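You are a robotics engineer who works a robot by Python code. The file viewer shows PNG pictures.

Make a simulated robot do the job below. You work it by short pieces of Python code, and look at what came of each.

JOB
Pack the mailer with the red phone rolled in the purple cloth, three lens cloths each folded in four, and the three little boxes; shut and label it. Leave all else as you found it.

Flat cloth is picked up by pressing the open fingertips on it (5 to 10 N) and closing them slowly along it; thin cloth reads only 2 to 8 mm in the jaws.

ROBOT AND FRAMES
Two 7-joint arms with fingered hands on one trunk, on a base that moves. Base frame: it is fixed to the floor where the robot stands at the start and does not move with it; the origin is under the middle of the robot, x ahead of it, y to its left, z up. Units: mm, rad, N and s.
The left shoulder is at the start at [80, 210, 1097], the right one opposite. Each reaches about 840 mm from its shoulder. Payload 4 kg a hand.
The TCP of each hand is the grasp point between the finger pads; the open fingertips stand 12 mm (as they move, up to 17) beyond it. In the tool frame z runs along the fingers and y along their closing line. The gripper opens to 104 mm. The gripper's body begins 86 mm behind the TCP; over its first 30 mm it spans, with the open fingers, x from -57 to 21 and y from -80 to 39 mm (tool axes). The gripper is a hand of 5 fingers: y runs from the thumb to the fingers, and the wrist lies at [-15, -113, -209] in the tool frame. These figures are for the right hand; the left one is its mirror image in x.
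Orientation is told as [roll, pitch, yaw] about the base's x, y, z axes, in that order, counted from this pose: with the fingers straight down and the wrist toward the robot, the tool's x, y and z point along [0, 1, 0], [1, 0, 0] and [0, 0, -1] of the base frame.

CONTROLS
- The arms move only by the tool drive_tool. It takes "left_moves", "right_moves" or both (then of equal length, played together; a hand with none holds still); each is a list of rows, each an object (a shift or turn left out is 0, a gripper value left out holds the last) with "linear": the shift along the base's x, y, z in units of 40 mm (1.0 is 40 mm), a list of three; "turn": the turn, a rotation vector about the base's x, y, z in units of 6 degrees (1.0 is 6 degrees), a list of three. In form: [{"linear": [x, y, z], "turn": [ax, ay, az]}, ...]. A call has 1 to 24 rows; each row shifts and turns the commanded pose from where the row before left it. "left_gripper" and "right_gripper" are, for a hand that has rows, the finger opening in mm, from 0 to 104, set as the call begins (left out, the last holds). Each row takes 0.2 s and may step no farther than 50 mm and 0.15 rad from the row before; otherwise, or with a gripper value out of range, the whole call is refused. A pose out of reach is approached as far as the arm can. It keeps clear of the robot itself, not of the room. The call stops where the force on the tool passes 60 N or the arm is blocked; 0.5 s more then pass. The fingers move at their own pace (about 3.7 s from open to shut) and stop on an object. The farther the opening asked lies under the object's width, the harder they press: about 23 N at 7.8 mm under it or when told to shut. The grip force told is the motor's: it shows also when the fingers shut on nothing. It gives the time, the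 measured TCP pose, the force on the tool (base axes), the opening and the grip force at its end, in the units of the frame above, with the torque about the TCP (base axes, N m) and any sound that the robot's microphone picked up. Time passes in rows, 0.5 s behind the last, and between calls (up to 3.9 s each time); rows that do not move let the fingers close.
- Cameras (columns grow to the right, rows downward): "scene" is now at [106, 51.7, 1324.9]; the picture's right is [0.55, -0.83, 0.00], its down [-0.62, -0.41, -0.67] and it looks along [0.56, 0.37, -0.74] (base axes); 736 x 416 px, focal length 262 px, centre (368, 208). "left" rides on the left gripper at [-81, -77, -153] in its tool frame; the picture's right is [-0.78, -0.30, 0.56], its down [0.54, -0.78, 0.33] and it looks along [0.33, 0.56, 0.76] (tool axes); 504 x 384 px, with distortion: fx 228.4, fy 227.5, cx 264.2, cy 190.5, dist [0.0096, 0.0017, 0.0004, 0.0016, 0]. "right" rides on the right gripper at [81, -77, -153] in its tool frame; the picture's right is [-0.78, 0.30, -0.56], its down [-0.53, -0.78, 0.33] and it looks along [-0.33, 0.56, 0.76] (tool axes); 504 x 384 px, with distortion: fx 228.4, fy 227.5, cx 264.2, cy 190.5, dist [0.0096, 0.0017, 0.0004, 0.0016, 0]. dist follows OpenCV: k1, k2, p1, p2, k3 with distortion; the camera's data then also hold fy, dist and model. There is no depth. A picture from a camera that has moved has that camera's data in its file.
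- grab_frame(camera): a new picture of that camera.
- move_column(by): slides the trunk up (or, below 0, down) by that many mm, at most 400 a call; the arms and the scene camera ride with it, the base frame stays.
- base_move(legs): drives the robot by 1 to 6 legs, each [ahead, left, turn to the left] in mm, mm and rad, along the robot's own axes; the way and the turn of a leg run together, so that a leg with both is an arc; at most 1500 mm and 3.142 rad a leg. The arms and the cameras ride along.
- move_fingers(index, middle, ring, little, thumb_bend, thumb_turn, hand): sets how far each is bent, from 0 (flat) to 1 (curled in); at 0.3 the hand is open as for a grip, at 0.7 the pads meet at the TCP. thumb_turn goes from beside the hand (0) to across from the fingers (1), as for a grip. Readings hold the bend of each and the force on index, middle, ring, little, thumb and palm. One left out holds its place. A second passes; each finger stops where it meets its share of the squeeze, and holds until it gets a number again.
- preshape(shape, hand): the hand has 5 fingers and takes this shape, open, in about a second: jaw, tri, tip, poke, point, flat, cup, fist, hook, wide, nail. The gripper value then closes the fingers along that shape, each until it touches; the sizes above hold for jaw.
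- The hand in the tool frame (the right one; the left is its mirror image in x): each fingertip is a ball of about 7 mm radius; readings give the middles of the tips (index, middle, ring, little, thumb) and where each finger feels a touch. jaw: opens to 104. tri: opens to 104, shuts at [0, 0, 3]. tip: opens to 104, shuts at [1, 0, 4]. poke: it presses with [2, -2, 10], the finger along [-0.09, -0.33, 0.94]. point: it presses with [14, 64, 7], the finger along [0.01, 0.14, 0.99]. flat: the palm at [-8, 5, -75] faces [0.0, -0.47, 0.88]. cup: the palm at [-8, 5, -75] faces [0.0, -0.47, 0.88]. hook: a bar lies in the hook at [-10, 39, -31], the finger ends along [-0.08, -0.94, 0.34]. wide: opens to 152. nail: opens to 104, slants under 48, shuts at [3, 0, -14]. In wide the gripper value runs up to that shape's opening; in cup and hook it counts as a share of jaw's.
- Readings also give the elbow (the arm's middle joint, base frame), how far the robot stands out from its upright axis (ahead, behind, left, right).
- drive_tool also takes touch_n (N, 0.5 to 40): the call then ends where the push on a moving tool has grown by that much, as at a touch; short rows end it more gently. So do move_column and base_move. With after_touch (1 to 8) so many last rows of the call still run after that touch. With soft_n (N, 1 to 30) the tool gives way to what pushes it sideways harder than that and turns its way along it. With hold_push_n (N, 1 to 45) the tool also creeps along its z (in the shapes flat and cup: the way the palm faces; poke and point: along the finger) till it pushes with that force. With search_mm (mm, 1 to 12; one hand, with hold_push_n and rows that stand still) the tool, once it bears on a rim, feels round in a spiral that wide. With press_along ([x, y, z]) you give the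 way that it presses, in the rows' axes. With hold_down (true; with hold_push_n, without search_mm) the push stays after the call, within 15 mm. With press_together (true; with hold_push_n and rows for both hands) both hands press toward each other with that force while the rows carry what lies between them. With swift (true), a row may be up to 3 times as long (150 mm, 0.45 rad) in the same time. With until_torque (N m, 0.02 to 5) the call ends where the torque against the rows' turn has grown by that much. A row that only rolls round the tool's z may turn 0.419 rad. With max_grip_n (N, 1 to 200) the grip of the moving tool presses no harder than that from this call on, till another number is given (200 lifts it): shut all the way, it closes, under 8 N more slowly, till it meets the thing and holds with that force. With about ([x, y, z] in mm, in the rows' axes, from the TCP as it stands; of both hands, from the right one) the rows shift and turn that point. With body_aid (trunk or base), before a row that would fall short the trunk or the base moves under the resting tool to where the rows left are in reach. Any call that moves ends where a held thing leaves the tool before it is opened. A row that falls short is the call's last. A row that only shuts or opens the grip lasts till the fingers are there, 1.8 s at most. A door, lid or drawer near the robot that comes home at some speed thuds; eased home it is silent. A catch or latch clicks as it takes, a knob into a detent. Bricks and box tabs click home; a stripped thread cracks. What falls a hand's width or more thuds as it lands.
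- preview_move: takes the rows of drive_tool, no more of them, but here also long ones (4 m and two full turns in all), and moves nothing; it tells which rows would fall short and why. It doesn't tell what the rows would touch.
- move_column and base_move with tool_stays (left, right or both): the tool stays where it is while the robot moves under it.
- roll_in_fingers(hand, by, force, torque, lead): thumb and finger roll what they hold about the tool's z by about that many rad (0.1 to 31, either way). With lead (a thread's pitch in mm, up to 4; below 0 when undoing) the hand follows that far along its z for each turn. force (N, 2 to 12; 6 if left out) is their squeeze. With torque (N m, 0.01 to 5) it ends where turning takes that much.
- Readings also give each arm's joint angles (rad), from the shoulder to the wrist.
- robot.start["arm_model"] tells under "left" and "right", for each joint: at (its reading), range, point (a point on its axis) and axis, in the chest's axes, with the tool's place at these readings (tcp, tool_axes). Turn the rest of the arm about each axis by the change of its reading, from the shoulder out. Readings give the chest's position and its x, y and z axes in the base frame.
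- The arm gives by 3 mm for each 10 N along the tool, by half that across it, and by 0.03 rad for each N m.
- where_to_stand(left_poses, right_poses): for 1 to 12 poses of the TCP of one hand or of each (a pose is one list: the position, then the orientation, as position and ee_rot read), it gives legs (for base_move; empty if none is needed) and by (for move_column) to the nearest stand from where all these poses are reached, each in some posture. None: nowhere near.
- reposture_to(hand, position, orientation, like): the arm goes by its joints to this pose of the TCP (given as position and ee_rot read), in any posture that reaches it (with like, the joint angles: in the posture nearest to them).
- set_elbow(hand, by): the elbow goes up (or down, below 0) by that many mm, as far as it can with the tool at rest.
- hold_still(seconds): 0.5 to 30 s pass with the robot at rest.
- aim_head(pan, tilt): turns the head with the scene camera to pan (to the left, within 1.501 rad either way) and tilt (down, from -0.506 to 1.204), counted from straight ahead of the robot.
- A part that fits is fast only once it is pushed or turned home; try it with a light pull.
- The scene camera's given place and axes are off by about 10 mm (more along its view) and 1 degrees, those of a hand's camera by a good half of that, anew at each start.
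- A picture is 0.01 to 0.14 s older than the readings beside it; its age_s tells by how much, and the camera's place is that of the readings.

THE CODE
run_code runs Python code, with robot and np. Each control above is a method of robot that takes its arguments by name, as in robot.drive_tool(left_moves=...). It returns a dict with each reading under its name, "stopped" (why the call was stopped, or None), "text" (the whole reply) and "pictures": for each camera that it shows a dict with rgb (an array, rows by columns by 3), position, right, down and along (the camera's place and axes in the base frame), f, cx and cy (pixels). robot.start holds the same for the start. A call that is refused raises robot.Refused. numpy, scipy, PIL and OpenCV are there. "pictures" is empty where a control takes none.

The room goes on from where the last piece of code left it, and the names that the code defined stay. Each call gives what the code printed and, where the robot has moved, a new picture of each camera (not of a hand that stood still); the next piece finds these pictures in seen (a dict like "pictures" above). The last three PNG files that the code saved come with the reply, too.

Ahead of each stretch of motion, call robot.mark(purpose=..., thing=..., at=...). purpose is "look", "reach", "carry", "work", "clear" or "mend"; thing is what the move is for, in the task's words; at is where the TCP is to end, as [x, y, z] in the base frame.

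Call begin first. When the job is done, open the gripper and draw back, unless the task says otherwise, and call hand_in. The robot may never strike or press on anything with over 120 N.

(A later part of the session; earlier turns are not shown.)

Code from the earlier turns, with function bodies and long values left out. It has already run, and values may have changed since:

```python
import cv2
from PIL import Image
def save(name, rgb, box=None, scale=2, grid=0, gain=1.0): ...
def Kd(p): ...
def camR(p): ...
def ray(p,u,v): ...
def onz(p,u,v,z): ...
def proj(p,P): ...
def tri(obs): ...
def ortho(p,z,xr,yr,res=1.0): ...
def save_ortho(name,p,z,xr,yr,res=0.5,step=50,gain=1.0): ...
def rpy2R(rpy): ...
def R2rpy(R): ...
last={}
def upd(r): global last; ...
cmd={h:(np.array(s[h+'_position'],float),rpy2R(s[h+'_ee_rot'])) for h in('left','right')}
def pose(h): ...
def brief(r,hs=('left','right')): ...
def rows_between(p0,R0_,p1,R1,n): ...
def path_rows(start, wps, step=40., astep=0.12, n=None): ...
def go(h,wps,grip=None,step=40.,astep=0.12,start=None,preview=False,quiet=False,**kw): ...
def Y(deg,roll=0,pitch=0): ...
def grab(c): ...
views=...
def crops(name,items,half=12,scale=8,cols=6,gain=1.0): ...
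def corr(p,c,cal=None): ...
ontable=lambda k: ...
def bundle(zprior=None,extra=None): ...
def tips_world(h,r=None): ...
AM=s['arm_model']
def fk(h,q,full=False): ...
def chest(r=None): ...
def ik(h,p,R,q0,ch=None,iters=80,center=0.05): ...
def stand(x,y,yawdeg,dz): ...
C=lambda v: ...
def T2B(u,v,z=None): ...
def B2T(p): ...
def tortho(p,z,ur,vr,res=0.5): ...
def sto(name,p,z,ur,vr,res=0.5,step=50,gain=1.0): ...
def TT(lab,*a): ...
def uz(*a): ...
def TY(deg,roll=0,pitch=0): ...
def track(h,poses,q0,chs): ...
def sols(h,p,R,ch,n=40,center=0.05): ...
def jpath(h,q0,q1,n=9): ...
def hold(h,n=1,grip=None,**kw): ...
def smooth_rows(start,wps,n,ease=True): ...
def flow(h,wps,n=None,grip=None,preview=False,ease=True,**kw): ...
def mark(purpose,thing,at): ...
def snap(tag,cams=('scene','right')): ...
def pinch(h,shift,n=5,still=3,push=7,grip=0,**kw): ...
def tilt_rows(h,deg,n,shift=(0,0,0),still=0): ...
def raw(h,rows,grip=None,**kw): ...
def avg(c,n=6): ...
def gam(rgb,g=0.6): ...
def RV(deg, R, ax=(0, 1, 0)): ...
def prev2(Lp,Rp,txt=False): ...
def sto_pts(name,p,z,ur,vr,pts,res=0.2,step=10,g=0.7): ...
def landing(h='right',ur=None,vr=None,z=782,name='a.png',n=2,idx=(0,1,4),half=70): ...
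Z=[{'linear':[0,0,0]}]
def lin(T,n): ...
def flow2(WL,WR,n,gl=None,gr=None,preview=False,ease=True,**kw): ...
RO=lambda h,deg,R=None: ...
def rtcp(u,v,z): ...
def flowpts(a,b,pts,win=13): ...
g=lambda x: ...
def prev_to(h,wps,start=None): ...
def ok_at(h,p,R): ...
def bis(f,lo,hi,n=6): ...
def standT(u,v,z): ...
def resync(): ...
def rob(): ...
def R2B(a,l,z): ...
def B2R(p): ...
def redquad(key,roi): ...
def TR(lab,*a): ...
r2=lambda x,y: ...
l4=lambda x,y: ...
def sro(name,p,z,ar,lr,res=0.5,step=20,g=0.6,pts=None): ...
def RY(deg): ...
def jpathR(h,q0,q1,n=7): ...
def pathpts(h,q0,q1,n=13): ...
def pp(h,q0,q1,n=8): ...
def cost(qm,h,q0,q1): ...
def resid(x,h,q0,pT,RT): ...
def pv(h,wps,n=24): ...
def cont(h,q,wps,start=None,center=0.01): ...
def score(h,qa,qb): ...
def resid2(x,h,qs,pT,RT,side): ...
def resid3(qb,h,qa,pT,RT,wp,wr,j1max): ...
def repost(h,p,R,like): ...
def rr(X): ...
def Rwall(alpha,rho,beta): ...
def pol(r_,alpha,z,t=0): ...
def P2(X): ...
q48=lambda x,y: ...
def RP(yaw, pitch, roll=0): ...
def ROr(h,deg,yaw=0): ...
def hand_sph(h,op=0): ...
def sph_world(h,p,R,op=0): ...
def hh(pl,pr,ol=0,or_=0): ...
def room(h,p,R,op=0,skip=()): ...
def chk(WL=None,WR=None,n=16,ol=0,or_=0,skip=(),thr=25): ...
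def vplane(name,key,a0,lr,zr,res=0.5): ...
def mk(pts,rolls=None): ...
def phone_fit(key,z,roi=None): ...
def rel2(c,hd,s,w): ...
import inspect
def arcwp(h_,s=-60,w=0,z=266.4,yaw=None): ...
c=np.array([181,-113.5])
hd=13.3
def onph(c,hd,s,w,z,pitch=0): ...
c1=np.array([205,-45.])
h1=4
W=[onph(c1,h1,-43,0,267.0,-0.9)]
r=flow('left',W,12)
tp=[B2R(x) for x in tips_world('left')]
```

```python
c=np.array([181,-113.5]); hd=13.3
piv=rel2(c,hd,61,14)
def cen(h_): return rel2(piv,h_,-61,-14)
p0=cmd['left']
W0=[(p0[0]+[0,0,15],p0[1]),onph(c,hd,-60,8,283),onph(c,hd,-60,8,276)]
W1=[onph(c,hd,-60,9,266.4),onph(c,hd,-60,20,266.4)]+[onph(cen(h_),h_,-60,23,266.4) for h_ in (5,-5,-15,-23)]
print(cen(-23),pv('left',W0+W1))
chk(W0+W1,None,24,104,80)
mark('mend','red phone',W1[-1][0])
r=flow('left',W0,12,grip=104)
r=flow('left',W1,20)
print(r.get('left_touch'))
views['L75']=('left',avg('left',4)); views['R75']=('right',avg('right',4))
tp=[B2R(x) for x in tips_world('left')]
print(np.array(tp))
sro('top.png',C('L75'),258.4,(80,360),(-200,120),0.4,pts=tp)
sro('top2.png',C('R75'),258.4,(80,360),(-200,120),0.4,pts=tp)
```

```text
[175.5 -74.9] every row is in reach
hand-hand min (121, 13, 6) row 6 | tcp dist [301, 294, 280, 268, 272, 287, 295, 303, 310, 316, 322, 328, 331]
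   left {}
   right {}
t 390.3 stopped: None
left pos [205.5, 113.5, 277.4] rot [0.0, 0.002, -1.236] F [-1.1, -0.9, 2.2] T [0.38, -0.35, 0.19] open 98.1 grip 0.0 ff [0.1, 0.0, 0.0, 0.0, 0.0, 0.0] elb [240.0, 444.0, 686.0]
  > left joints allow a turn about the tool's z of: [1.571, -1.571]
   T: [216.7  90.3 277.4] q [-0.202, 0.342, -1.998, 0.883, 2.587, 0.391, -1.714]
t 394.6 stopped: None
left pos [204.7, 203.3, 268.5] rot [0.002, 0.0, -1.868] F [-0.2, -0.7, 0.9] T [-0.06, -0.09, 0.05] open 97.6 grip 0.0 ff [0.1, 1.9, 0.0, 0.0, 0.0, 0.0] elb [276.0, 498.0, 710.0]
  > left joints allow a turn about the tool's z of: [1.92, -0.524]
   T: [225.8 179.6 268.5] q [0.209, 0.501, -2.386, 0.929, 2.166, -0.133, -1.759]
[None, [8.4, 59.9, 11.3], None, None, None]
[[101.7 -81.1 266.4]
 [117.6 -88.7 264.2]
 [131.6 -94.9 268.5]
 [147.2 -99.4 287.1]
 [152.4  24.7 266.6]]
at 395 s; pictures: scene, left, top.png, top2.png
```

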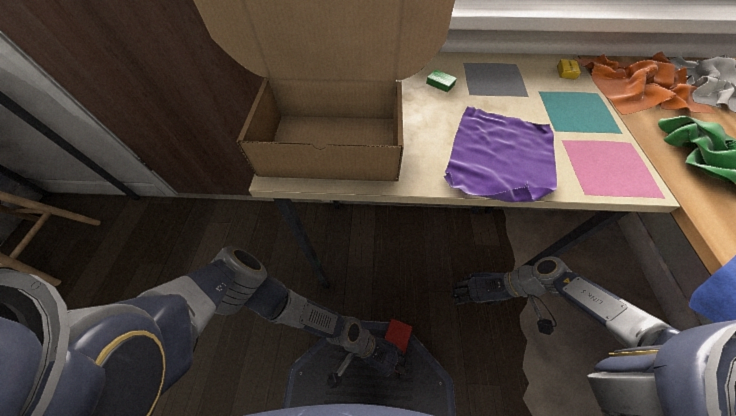

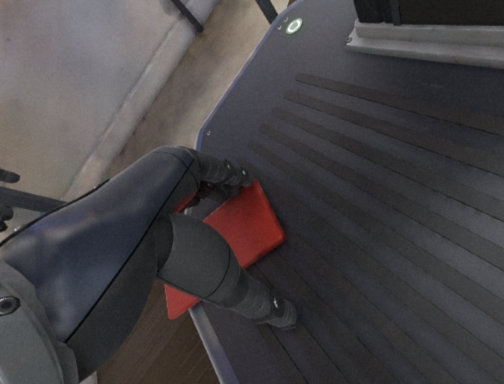

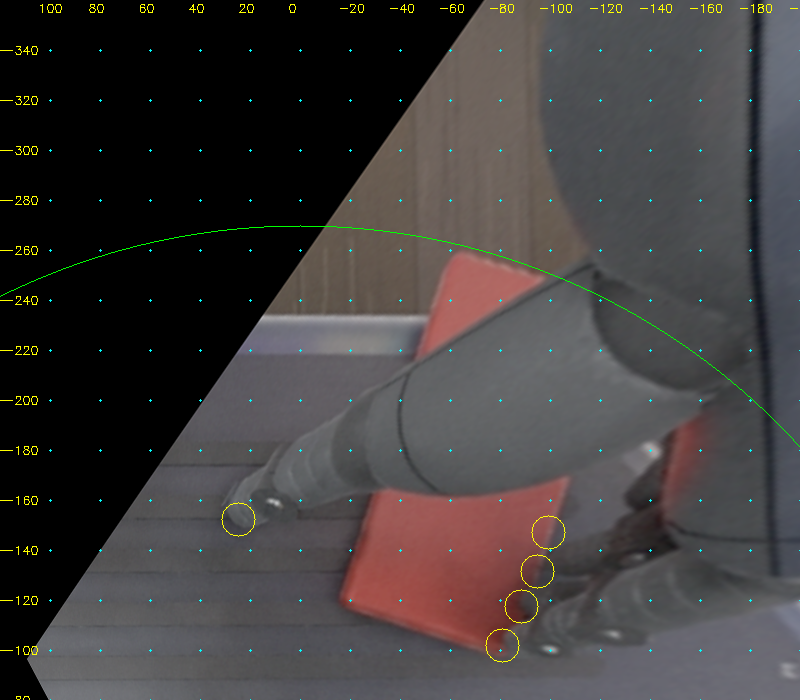

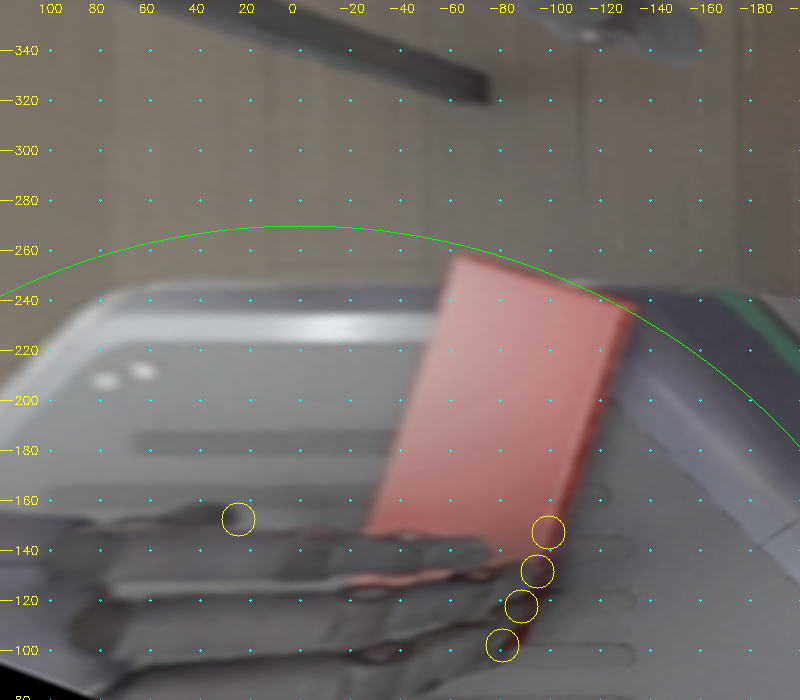

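```python
c=np.array([179,-73.]); hd=-17.5
def behind(c,hd,s,z,dy=-13,w=0):
    p=rel2(c,hd,s,w); return (R2B(p[0],p[1],z),RP(hd-90+dy,-0.5))
# middle tip in phone frame for a TCP at s=0
for nm,(x,y) in dict(mid=(11.3,22),thumb=(0,-22),idx=(-6,22),ring=(27,22)).items():
    th=np.radians(-90-13); print(nm,(x*np.array([-np.sin(th),np.cos(th)])+y*np.array([np.cos(th),np.sin(th)])).round(1))
p0=cmd['left']
W0=[(p0[0]+[0,0,14],p0[1]),behind(c,hd,-88,283,w=6),behind(c,hd,-94,277,w=1)]
W1=[behind(c,hd,-94,266.4,w=1),behind(c,hd,-80,266.4,w=1),behind(c,hd,-40,266.4,w=1)]
print(pv('left',W0)); print(pv('left',W0+W1))
```

```text
mid [  6.1 -24. ]
thumb [ 4.9 21.4]
idx [-10.8 -20.1]
ring [ 21.4 -27.5]
every row is in reach
every row is in reach
at 395 s; pictures: scene
```

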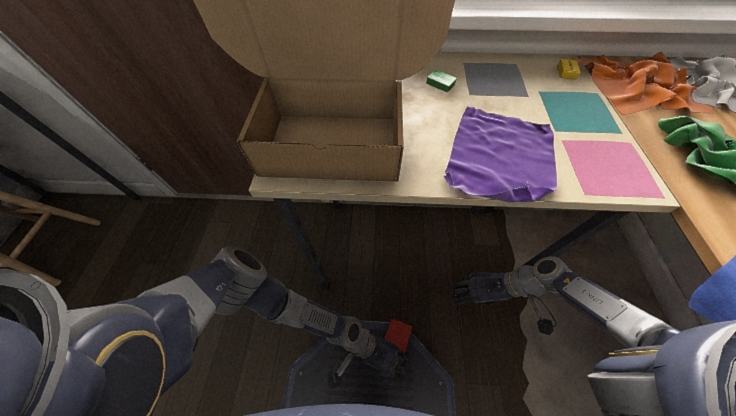

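```python
W0=[(p0[0]+[0,0,14],p0[1]),behind(c,hd,-88,283,w=6,dy=-14),behind(c,hd,-94,277,w=1,dy=-14)]
W1=[behind(c,hd,-94,266.4,w=1,dy=-14),behind(c,hd,-80,266.4,w=1,dy=-14),behind(c,hd,-40,266.4,w=1,dy=-14)]
mark('mend','red phone',W1[-1][0])
r=flow('left',W0,13,grip=27)
if not r['stopped']:
    r=flow('left',W1,16)
print(r.get('left_touch'))
views['L76']=('left',avg('left',4)); views['R76']=('right',avg('right',4))
tp=[B2R(x) for x in tips_world('left')]
print(np.array(tp))
sro('top.png',C('L76'),258.4,(80,360),(-200,120),0.4,pts=tp)
sro('top2.png',C('R76'),258.4,(80,360),(-200,120),0.4,pts=tp)
```

```text
t 398.3 stopped: None
left pos [166.7, 185.6, 277.9] rot [0.0, 0.012, -2.018] F [0.0, -0.1, 0.3] T [0.09, -0.12, 0.15] open 28.1 grip 0.1 ff [0.1, 0.1, 0.0, 0.0, 0.1, 0.0] elb [305.0, 454.0, 721.0]
  > left joints allow a turn about the tool's z of: [1.92, -2.094]
   T: [186.1 166.2 277.9] q [-0.079, 0.569, -2.416, 0.976, 2.168, -0.054, -1.595]
t 402.0 stopped: None
left pos [219.2, 174.6, 267.3] rot [0.0, 0.012, -2.019] F [-3.1, 0.9, 0.3] T [-0.22, -0.27, 0.2] open 25.8 grip 0.1 ff [0.0, 1.7, 0.0, 0.0, 0.0, 0.0] elb [294.0, 455.0, 714.0]
  > left joints allow a turn about the tool's z of: [1.047, -2.967]
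   T: [237.  149.5 267.3] q [-0.089, 0.538, -2.199, 0.806, 2.222, -0.26, -1.798]
[None, [14.4, 18.5, 10.3], None, None, None]
[[ 126.   -73.9  263.2]
 [ 140.5  -82.4  263.1]
 [ 153.   -92.2  267.2]
 [ 164.8 -102.5  278.9]
 [ 151.   -44.1  265.4]]
at 402 s; pictures: scene, left, top.png, top2.png
```

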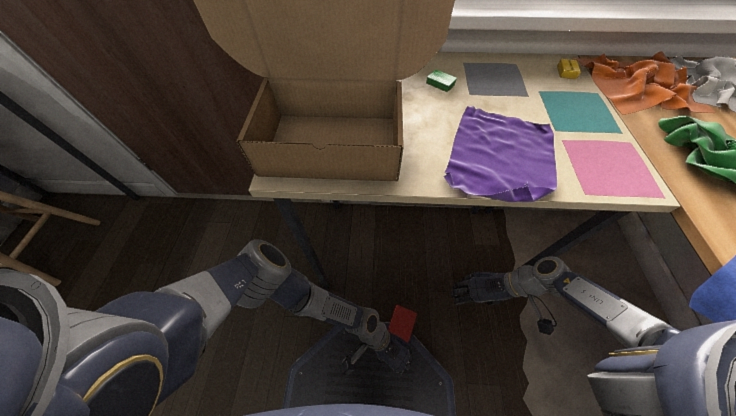

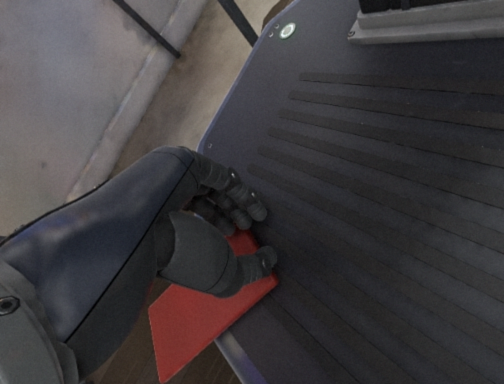

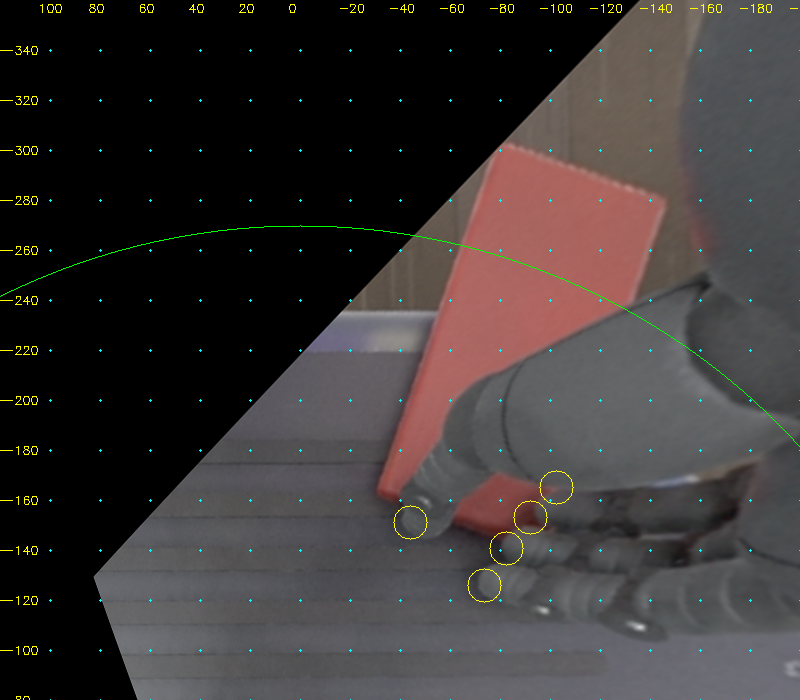

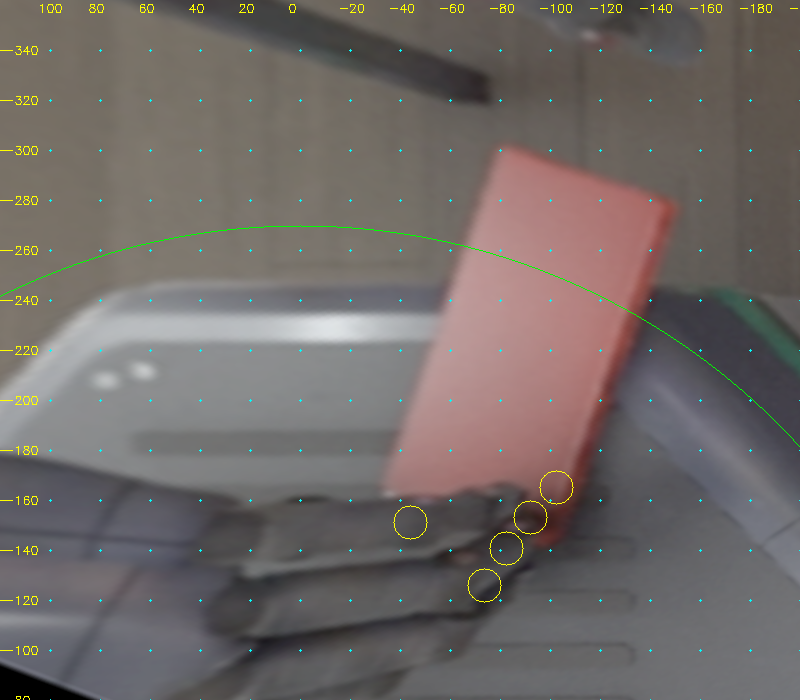

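```python
W=[behind(c,hd,-29,266.4,w=0.5,dy=-14),behind(c,hd,-29.5,269.4,w=0.5,dy=-14)]
mark('mend','red phone',W[-1][0])
r=flow('left',W,8)
print(r.get('left_touch'))
views['L77']=('left',avg('left',4)); views['R77']=('right',avg('right',4))
tp=[B2R(x) for x in tips_world('left')]
print(np.array(tp))
sro('top.png',C('L77'),258.4,(80,360),(-200,120),0.4,pts=tp)
sro('top2.png',C('R77'),258.4,(80,360),(-200,120),0.4,pts=tp)
```

```text
t 404.0 stopped: None
left pos [229.9, 172.4, 270.3] rot [0.0, 0.012, -2.018] F [-1.0, 0.2, -0.2] T [0.04, -0.33, 0.25] open 25.3 grip 0.2 ff [0.0, 0.0, 0.0, 0.1, 0.1, 0.0] elb [298.0, 454.0, 716.0]
  > left joints allow a turn about the tool's z of: [1.047, -2.967]
   T: [247.4 146.1 270.3] q [-0.096, 0.553, -2.182, 0.799, 2.213, -0.283, -1.785]
None
[[ 136.   -77.   266.8]
 [ 150.9  -85.7  266.1]
 [ 163.5  -95.5  270.2]
 [ 175.2 -105.8  281.9]
 [ 162.9  -44.8  267.3]]
at 404 s; pictures: scene, left, top.png, top2.png
```

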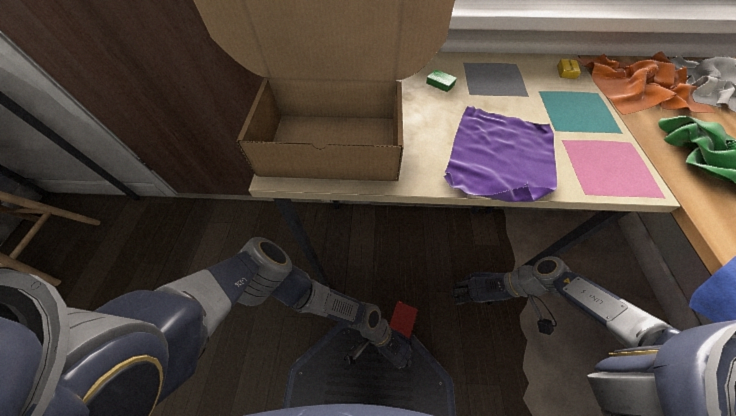

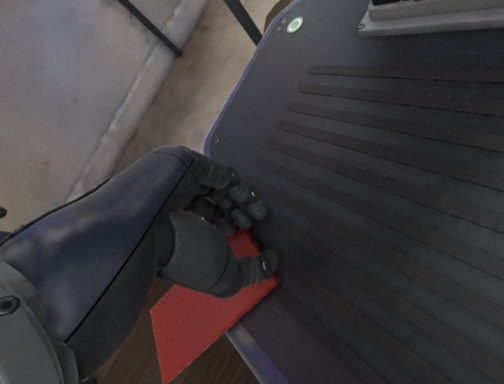

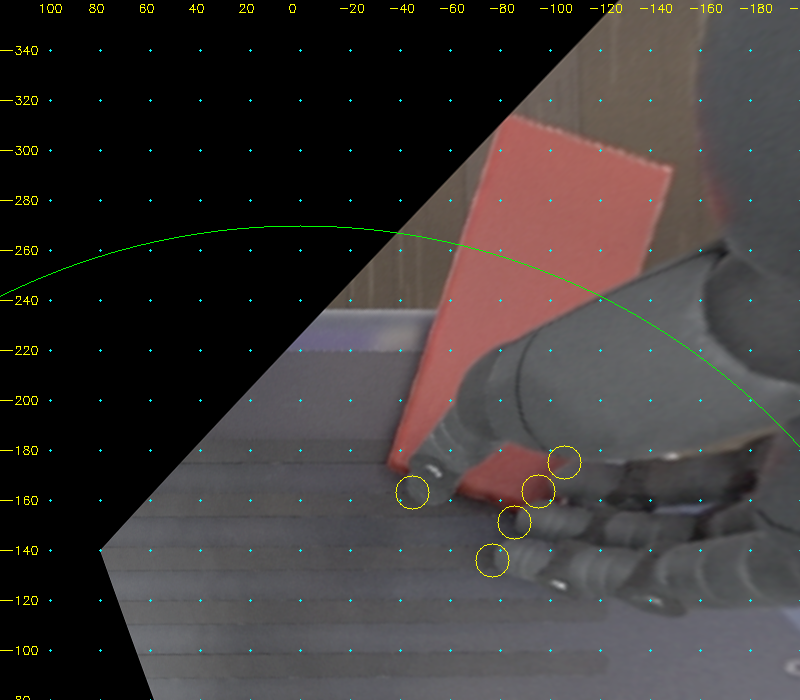

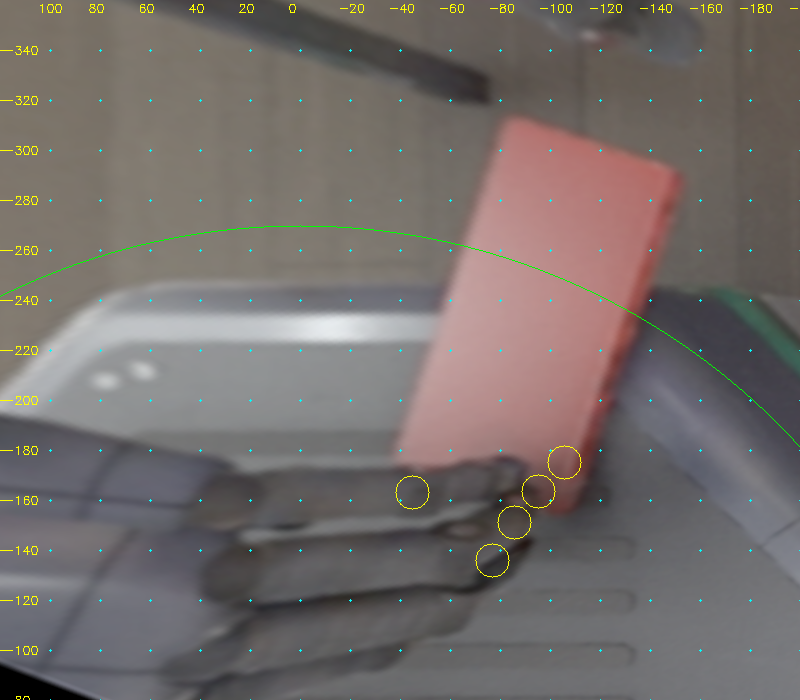

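```python
c=np.array([233.5,-92.]); hd=-18.5
p0=cmd['left']
W0=[(p0[0]+[0,0,15],p0[1]),onph(c,hd,-20,0,290),onph(c,hd,33,0,278)]
print(pv('left',W0),pv('left',W0+[onph(c,hd,33,0,253)]))
chk(W0+[onph(c,hd,33,0,253)],None,16,104,80)
mark('reach','red phone',onph(c,hd,33,0,254)[0])
r=flow('left',W0,13,grip=96)
views['L78']=('left',avg('left',4)); views['R78']=('right',avg('right',4))
tp=[B2R(x) for x in tips_world('left')]
print(np.array(tp), last['left_fingertips'])
sro('top.png',C('L78'),258.4,(80,360),(-200,120),0.4,pts=tp)
sro('top2.png',C('R78'),258.4,(80,360),(-200,120),0.4,pts=tp)
for s_ in (30,32,34):
    print(s_,pv('left',[onph(c,hd,s_,0,275),onph(c,hd,s_,0,250)]))
```

```text
every row is in reach left hand would fall short: row 23, 24 (row 23: the arm would meet the robot's body; short by 4.0 mm and 0.0 rad; no clear posture reaches the last pose from here; it doe
hand-hand min (60, 13, 0) row 12 | tcp dist [293, 287, 277, 259, 241, 226, 216, 220, 229]
   left {}
   right {}
t 407.1 stopped: None
left pos [346.0, 144.7, 278.5] rot [-0.002, 0.002, -1.792] F [-0.1, 1.3, 0.3] T [-0.17, -0.09, -0.02] open 95.2 grip 0.0 ff [0.1, 0.0, 0.0, 0.1, 0.2, 0.0] elb [304.0, 426.0, 720.0]
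  > left joints allow a turn about the tool's z of: [0.349, -2.269]
   T: [359.8 105.9 278.5] q [-0.278, 0.595, -1.817, 0.501, 2.339, -0.449, -1.848]
[[ 240.7 -154.1  275.1]
 [ 256.9 -158.2  274.5]
 [ 271.6 -164.7  278.5]
 [ 287.4 -168.7  296.6]
 [ 282.1  -50.4  275.6]] [[-5.9, 55.8, 3.3], [10.7, 54.5, 3.9], [26.7, 56.0, -0.2], [42.9, 54.7, -18.3], [0.3, -55.7, 3.0]]
30 every row is in reach
32 every row is in reach
34 every row is in reach
at 407 s; pictures: scene, left, top.png, top2.png
```

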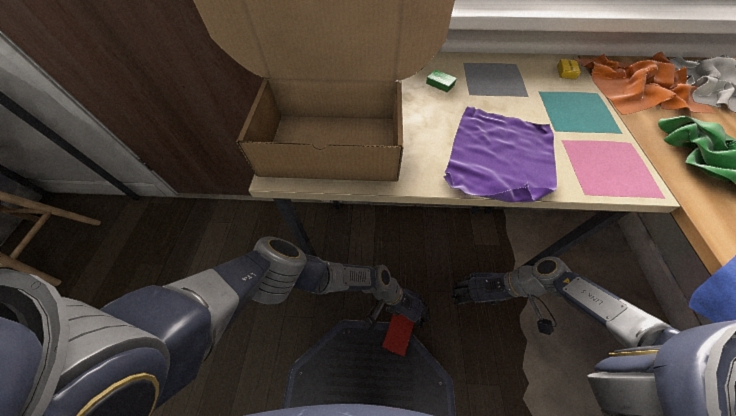

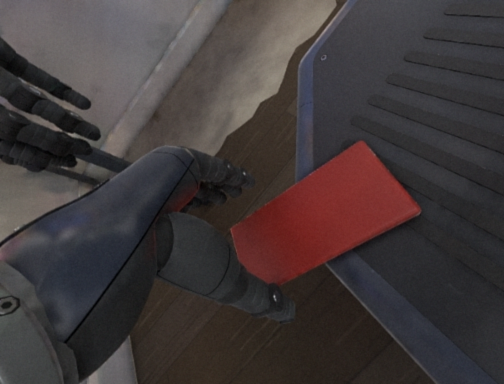

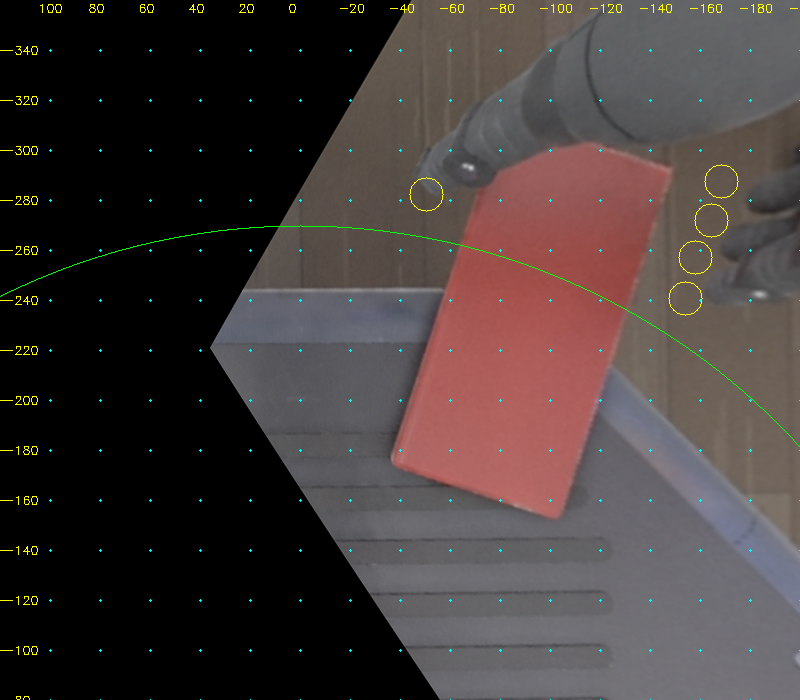

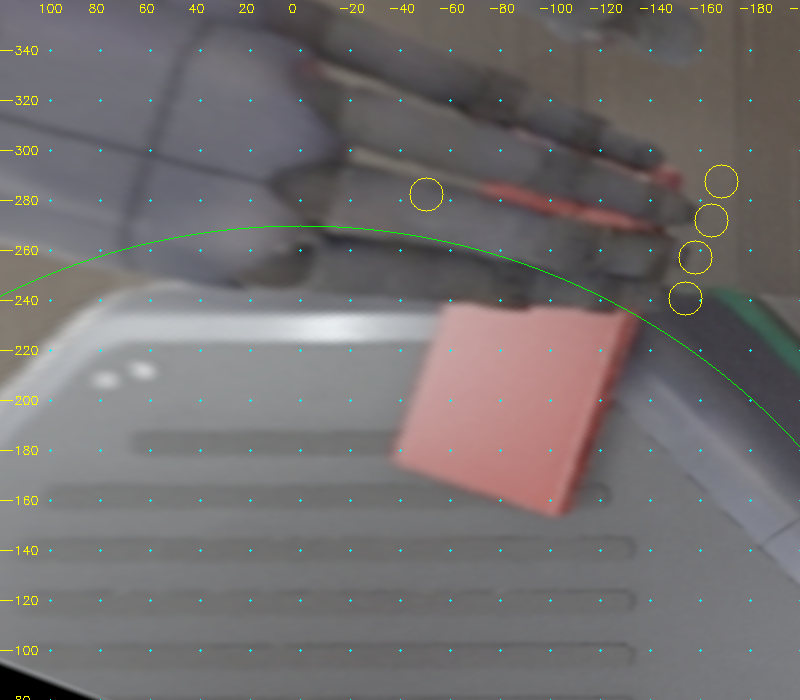

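```python
c=np.array([234,-92.]); hd=-18.3
W=[onph(c,hd,32,0,255.0)]
mark('reach','red phone',W[-1][0])
r=flow('left',W,6,grip=90)
print(B2R(r['left_position']))
if not r['stopped']:
    r=raw('left',Z*9,grip=56,max_grip_n=22)
views['L79']=('left',avg('left',4)); views['R79']=('right',avg('right',4))
tp=[B2R(x) for x in tips_world('left')]
print(np.array(tp),B2R(r['left_position']))
sro('top.png',C('L79'),258.4,(80,360),(-200,120),0.4,pts=tp)
save('r.png',gam(views['R79'][1]['rgb'],0.6),(100,0,340,200),4)
```

```text
t 408.6 stopped: None
left pos [345.9, 144.9, 255.3] rot [-0.002, 0.002, -1.792] F [0.2, 0.4, 0.1] T [0.07, -0.14, -0.08] open 89.1 grip 0.1 ff [0.0, 0.0, 0.1, 0.0, 0.0, 0.0] elb [283.0, 395.0, 710.0]
  > left joints allow a turn about the tool's z of: [0.0, 0.0]
   T: [359.7 106.1 255.3] q [-0.499, 0.548, -1.573, 0.244, 2.454, -0.539, -2.054]
[ 264.  -102.9  255.3]
t 411.2 stopped: None
left pos [346.1, 145.1, 255.3] rot [0.0, 0.002, -1.792] F [0.6, 1.2, 0.1] T [0.07, -0.14, -0.1] open 64.6 grip 22.0 ff [10.6, 6.5, 2.7, 0.0, 20.4, 0.0] elb [283.0, 395.0, 710.0]
  > left joints allow a turn about the tool's z of: [0.0, 0.0]
   tips [[-5.6, 39.3, 3.9], [11.4, 39.8, 3.9], [28.2, 40.3, -0.5], [41.7, 35.7, -11.8], [-0.5, -40.2, 3.0]] touch [[-5.5, 36.0, 3.6], [11.1, 36.2, 4.4], [27.9, 34.9, 0.5], None, [-1.0, -35.1, 3.2]] 
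   T: [359.9 106.2 255.3]
[[ 246.4 -138.2  251.3]
 [ 262.4 -144.1  251.3]
 [ 278.1 -149.9  255.7]
 [ 292.4 -149.9  267. ]
 [ 276.6  -64.4  252.4]] [ 264.2 -102.7  255.3]
at 411 s; pictures: scene, left, top.png, r.png
```

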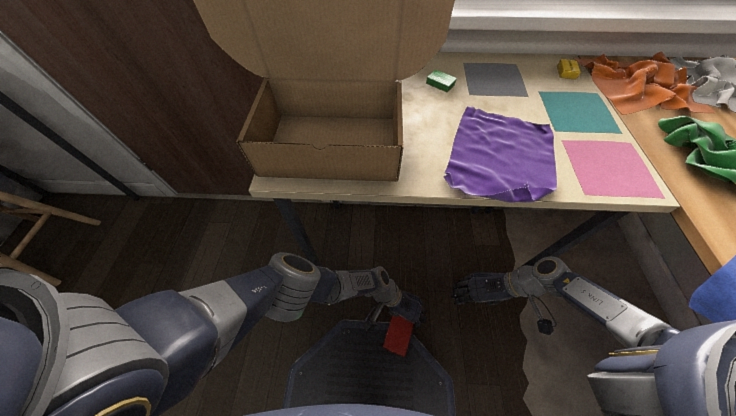

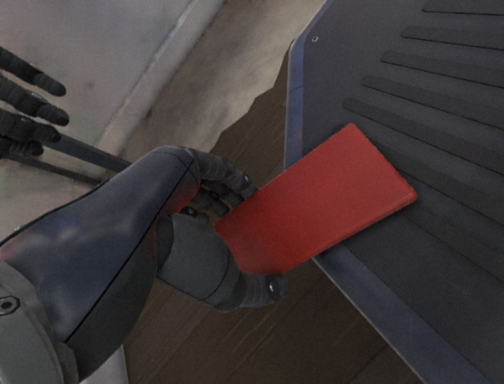

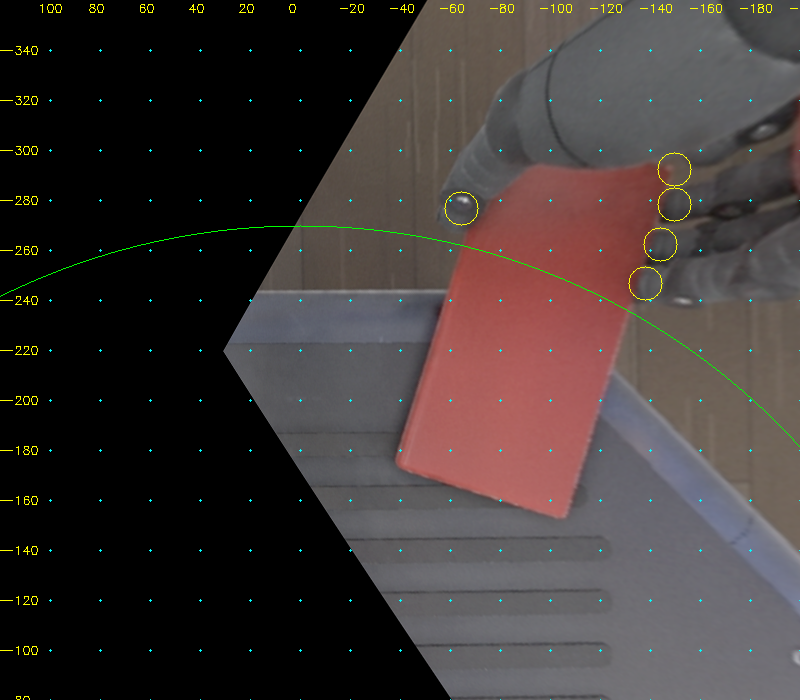

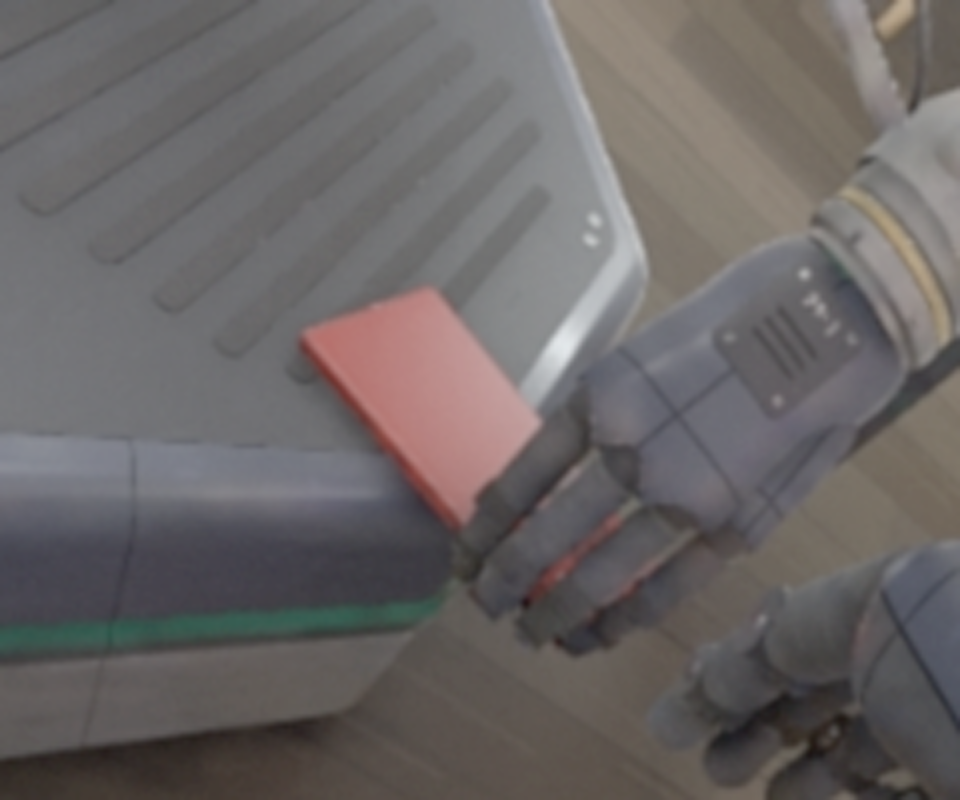

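```python
W=[onph(c,hd,32,0,268),onph(c,hd,22,0,275),onph(c,hd,-15,0,280)]
flow('left',W,10,preview=True)
mark('carry','red phone',W[-1][0])
r=flow('left',W,10)
print(r.get('left_touch'),r['left_fingertips'])
views['L80']=('left',avg('left',3))
a=views['L79'][1]['rgb']; b=views['L80'][1]['rgb']
def redmask(im):
    im=im.astype(int); return (im[...,0]>1.7*im[...,1])&(im[...,0]>60)
def cmpred(keys,name='cmp.png'):
    im=gam(views[keys[-1]][1]['rgb'],0.7); im=cv2.resize(im,None,fx=2,fy=2)
    for k,col in zip(keys,[(0,255,0),(0,255,255),(255,255,0),(0,0,255)]):
        m=cv2.resize(redmask(views[k][1]['rgb']).astype(np.uint8),None,fx=2,fy=2,interpolation=cv2.INTER_NEAREST)
        cs,_=cv2.findContours(m,cv2.RETR_EXTERNAL,cv2.CHAIN_APPROX_NONE); cs=[x for x in cs if len(x)>100]
        cv2.drawContours(im,cs,-1,col,1)
    Image.fromarray(im).save(name)
cmpred(['L79','L80'])
```

```text
10 rows, max step 8 mm 0.000 rad: every row is in reach
t 413.6 stopped: None
left pos [300.5, 156.2, 280.8] rot [0.002, 0.002, -1.791] F [1.5, -0.7, -0.6] T [0.18, -0.01, -0.01] open 64.8 grip 22.3 ff [10.5, 6.8, 3.9, 0.1, 21.1, 0.0] elb [299.0, 457.0, 718.0]
  > left joints allow a turn about the tool's z of: [0.873, -2.618]
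   T: [315.8 122.3 280.8] q [-0.087, 0.569, -2.012, 0.728, 2.18, -0.302, -1.684]
[[-7.2, 35.8, 4.0], [11.4, 36.0, 4.3], [27.4, 35.6, -0.3], None, [0.2, -35.2, 3.8]] [[-5.6, 39.3, 3.9], [11.4, 39.8, 3.9], [26.5, 39.9, 0.0], [43.4, 35.5, -12.5], [0.5, -39.6, 2.6]]
at 414 s; pictures: scene, left, cmp.png
```

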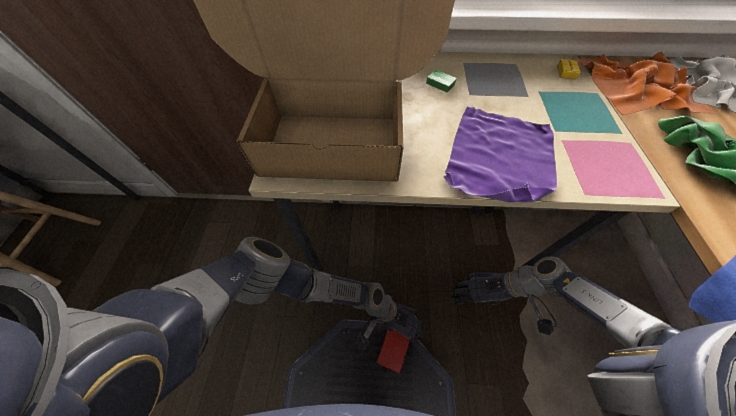

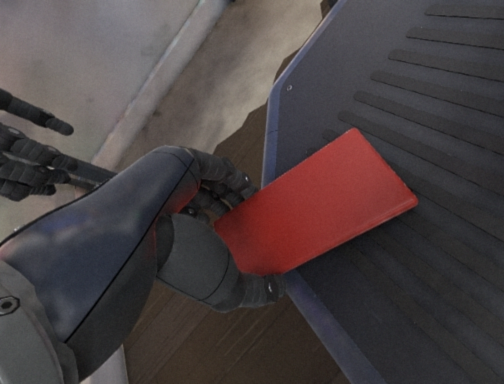

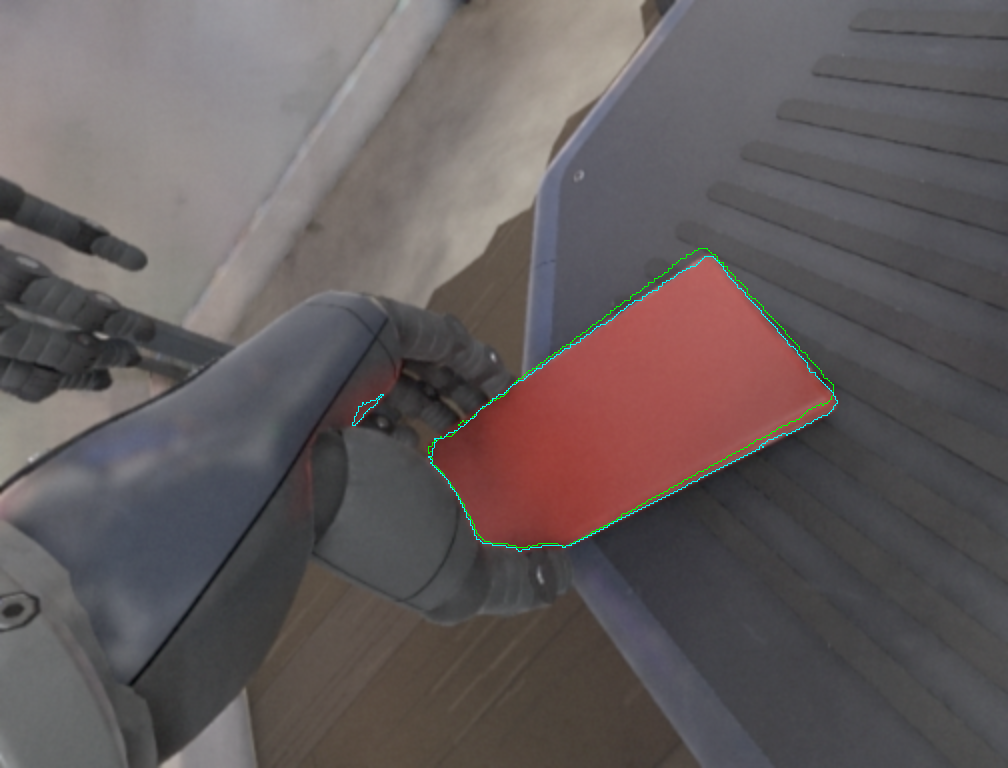

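```python
r=upd(robot.hold_still(seconds=4)); brief(r,('left',)); print(r.get('left_touch'),r.get('left_mean force'))
views['L81']=('left',avg('left',3))
cmpred(['L79','L80','L81'])
print(last['stands out'],last['chest position'])
```

```text
t 417.6 stopped: None
left pos [300.2, 156.1, 280.8] rot [0.0, 0.002, -1.793] F [1.5, -0.7, -0.6] T [0.19, -0.01, -0.01] open 64.8 grip 21.5 ff [10.9, 6.5, 3.1, 0.1, 20.3, 0.0] elb [299.0, 457.0, 718.0]
[[-6.0, 36.2, 3.6], [10.2, 35.6, 4.0], [26.0, 34.8, 1.0], None, [-0.3, -35.1, 3.0]] [1.47, -0.71, -0.65]
[360.0, 270.0, 290.0, 520.0] [75.1, 218.0, 965.9]
at 418 s; pictures: scene, cmp.png
```

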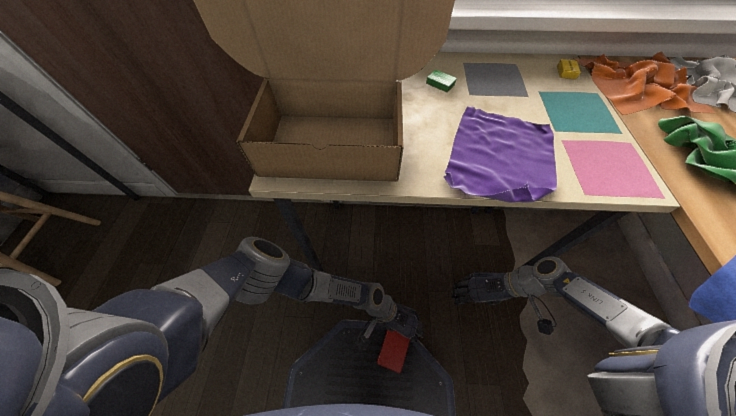

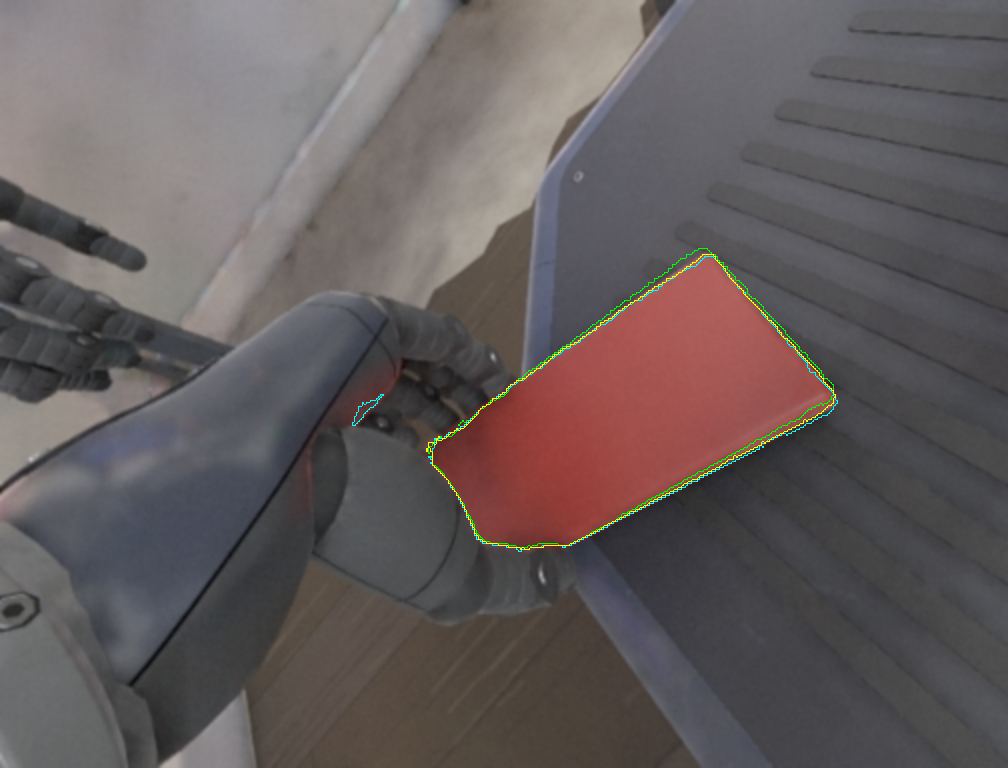

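```python
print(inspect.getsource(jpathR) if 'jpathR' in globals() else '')
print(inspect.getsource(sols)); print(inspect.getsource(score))
WL=[(R2B(215,-70,360),RY(-95)),(R2B(235,0,480),RY(-60)),(R2B(255,40,560),RY(-35))]
WL2=WL+[(R2B(381,-55,520),RY(-15)),(R2B(381,-55,458),RY(-15))]
WR=[(R2B(270,-290,470),RY(65)),(R2B(250,-280,570),RY(30))]
WR2=WR+[(R2B(330,-200,520),RY(0)),(R2B(300,-100,458),RY(-15))]
print('L',pv('left',WL),'|',pv('left',WL2))
print('R',pv('right',WR),'|',pv('right',WR2))
chk(WL,WR,20,65,80)
print(robot.start['left_joint angles'],robot.start['right_joint angles'])
```

```text
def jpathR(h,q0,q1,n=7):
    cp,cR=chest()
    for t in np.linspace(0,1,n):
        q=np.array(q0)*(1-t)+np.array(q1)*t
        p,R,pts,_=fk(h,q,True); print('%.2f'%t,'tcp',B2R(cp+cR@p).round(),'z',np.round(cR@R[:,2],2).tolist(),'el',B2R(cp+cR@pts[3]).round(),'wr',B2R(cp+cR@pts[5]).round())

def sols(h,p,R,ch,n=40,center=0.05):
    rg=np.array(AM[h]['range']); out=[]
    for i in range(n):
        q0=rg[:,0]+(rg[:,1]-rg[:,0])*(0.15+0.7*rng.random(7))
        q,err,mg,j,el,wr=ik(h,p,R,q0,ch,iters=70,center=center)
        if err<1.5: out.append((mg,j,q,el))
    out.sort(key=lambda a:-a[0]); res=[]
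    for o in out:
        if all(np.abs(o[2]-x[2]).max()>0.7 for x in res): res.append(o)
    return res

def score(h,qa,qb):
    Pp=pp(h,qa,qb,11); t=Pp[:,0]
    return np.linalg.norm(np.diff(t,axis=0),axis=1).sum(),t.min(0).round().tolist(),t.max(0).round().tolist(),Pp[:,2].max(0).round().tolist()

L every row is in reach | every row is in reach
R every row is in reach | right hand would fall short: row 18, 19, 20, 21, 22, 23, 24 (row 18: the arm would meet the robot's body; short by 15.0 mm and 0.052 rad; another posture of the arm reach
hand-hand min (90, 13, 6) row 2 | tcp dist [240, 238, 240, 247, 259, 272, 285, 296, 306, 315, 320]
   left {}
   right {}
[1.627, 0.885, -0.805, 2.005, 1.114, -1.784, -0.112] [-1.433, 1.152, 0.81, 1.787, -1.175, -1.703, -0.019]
at 418 s; pictures: scene
```

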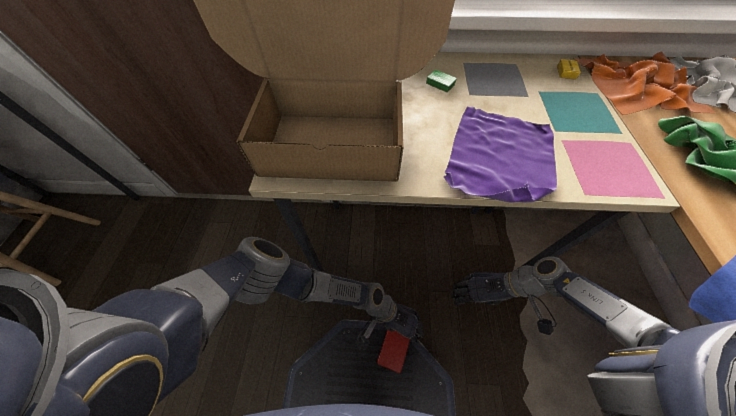

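```python
ch=chest(); cp,cR=ch
for lab,(p,R) in dict(a=(R2B(250,-280,570),RY(30)),b=(R2B(330,-200,520),RY(0)),c=(R2B(300,-100,458),RY(-15)),d=(R2B(500,-120,458),RY(-15))).items():
    print(lab)
    for mg,j,q,el in sols('right',p,R,ch,30)[:7]:
        print('   margin %.2f j%d'%(mg,j),q.round(2),'elbow',B2R(el).round())
print(np.round(AM['right']['range'],2)); print(last['right_joint angles'])
```

```text
a
   margin 0.39 j4 [-0.1 -0.7  0.8  2.2  1.  -1.3 -1. ] elbow [-113. -229.  736.]
   margin 0.39 j4 [ 0.5 -0.4  0.4  2.2 -2.4  1.6  1.9] elbow [ -40. -139.  701.]
   margin 0.39 j4 [-0.3 -0.7  0.8  2.2 -2.1  1.2  2.2] elbow [-124. -253.  748.]
   margin 0.35 j6 [ 0.7 -0.4  0.2  2.2  0.7 -1.7 -1.3] elbow [ -18. -122.  697.]
   margin 0.06 j3 [0.1 1.4 2.5 2.2 2.3 1.6 0. ] elbow [ 380. -231.  945.]
   margin 0.03 j3 [-1.2  0.5  2.5  2.2 -2.8  1.9  1.3] elbow [129. -58. 713.]
   margin 0.02 j6 [-0.9  0.7  2.4  2.2  0.1 -2.  -2. ] elbow [194. -54. 738.]
b
   margin 0.50 j4 [-0.7 -0.6  0.4  2.1 -0.1 -0.9  0.5] elbow [ -63. -326.  726.]
   margin 0.50 j4 [ 0.  -0.5 -0.   2.1  0.  -0.9 -0. ] elbow [ -84. -210.  714.]
   margin 0.50 j4 [ 0.7 -0.6 -0.4  2.1  0.1 -0.9 -0.5] elbow [-60. -97. 727.]
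   margin 0.03 j3 [-1.4  1.1  2.5  2.1  0.1 -1.  -1.6] elbow [128.  52. 835.]
   margin 0.03 j3 [ 1.4  1.1 -2.5  2.1 -0.1 -1.   1.6] elbow [ 126. -482.  835.]
c
   margin 0.76 j2 [-0.9 -0.4  0.   1.8 -0.6 -1.2  1.3] elbow [  -4. -316.  695.]
   margin 0.70 j2 [-0.2 -0.5 -0.4  1.8 -0.8 -1.   1.1] elbow [ -64. -248.  704.]
   margin 0.49 j5 [-0.  -0.5 -0.5  1.8  2.4  0.9 -2.1] elbow [ -75. -227.  708.]
   margin 0.44 j2 [ 0.6 -0.7 -0.7  1.8 -0.8 -0.7  0.6] elbow [-102. -113.  749.]
   margin 0.11 j2 [ 1.1 -1.  -0.6  1.8  2.8  0.3  2.8] elbow [-44.  22. 828.]
   margin 0.08 j3 [ 0.9  0.7 -2.5  1.8 -0.2 -1.5  2. ] elbow [ 203. -376.  743.]
d
   margin 1.04 j6 [-0.8  0.2  0.5  1.4 -0.5 -1.   0.7] elbow [  96. -183.  667.]
   margin 1.00 j6 [-0.1  0.1 -0.2  1.4 -0.4 -1.   0.8] elbow [ 106. -214.  666.]
   margin 0.96 j6 [ 0.4  0.2 -0.9  1.4 -0.3 -1.1  0.9] elbow [ 124. -251.  670.]
   margin 0.52 j1 [-1.4  0.6  1.7  1.4 -0.7 -0.7  0.1] elbow [101. -33. 726.]
   margin 0.35 j5 [-1.1  1.1  2.2  1.4  2.5  0.4  2.5] elbow [183.  37. 836.]
   margin 0.23 j5 [-1.1  0.2  0.9  1.4  2.6  0.9 -2.6] elbow [  91. -161.  670.]
   margin 0.10 j5 [ 0.1  0.2 -0.5  1.4  2.8  1.  -2.3] elbow [ 110. -224.  666.]
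[[-1.9  1.9]
 [-1.1  2.2]
 [-2.6  2.6]
 [ 0.   2.6]
 [-2.9  2.9]
 [-2.   2. ]
 [-3.   3. ]]
[1.45, 0.902, -2.225, 1.145, -1.243, 0.904, 1.134]
at 418 s; pictures: none, as the robot has not moved
```

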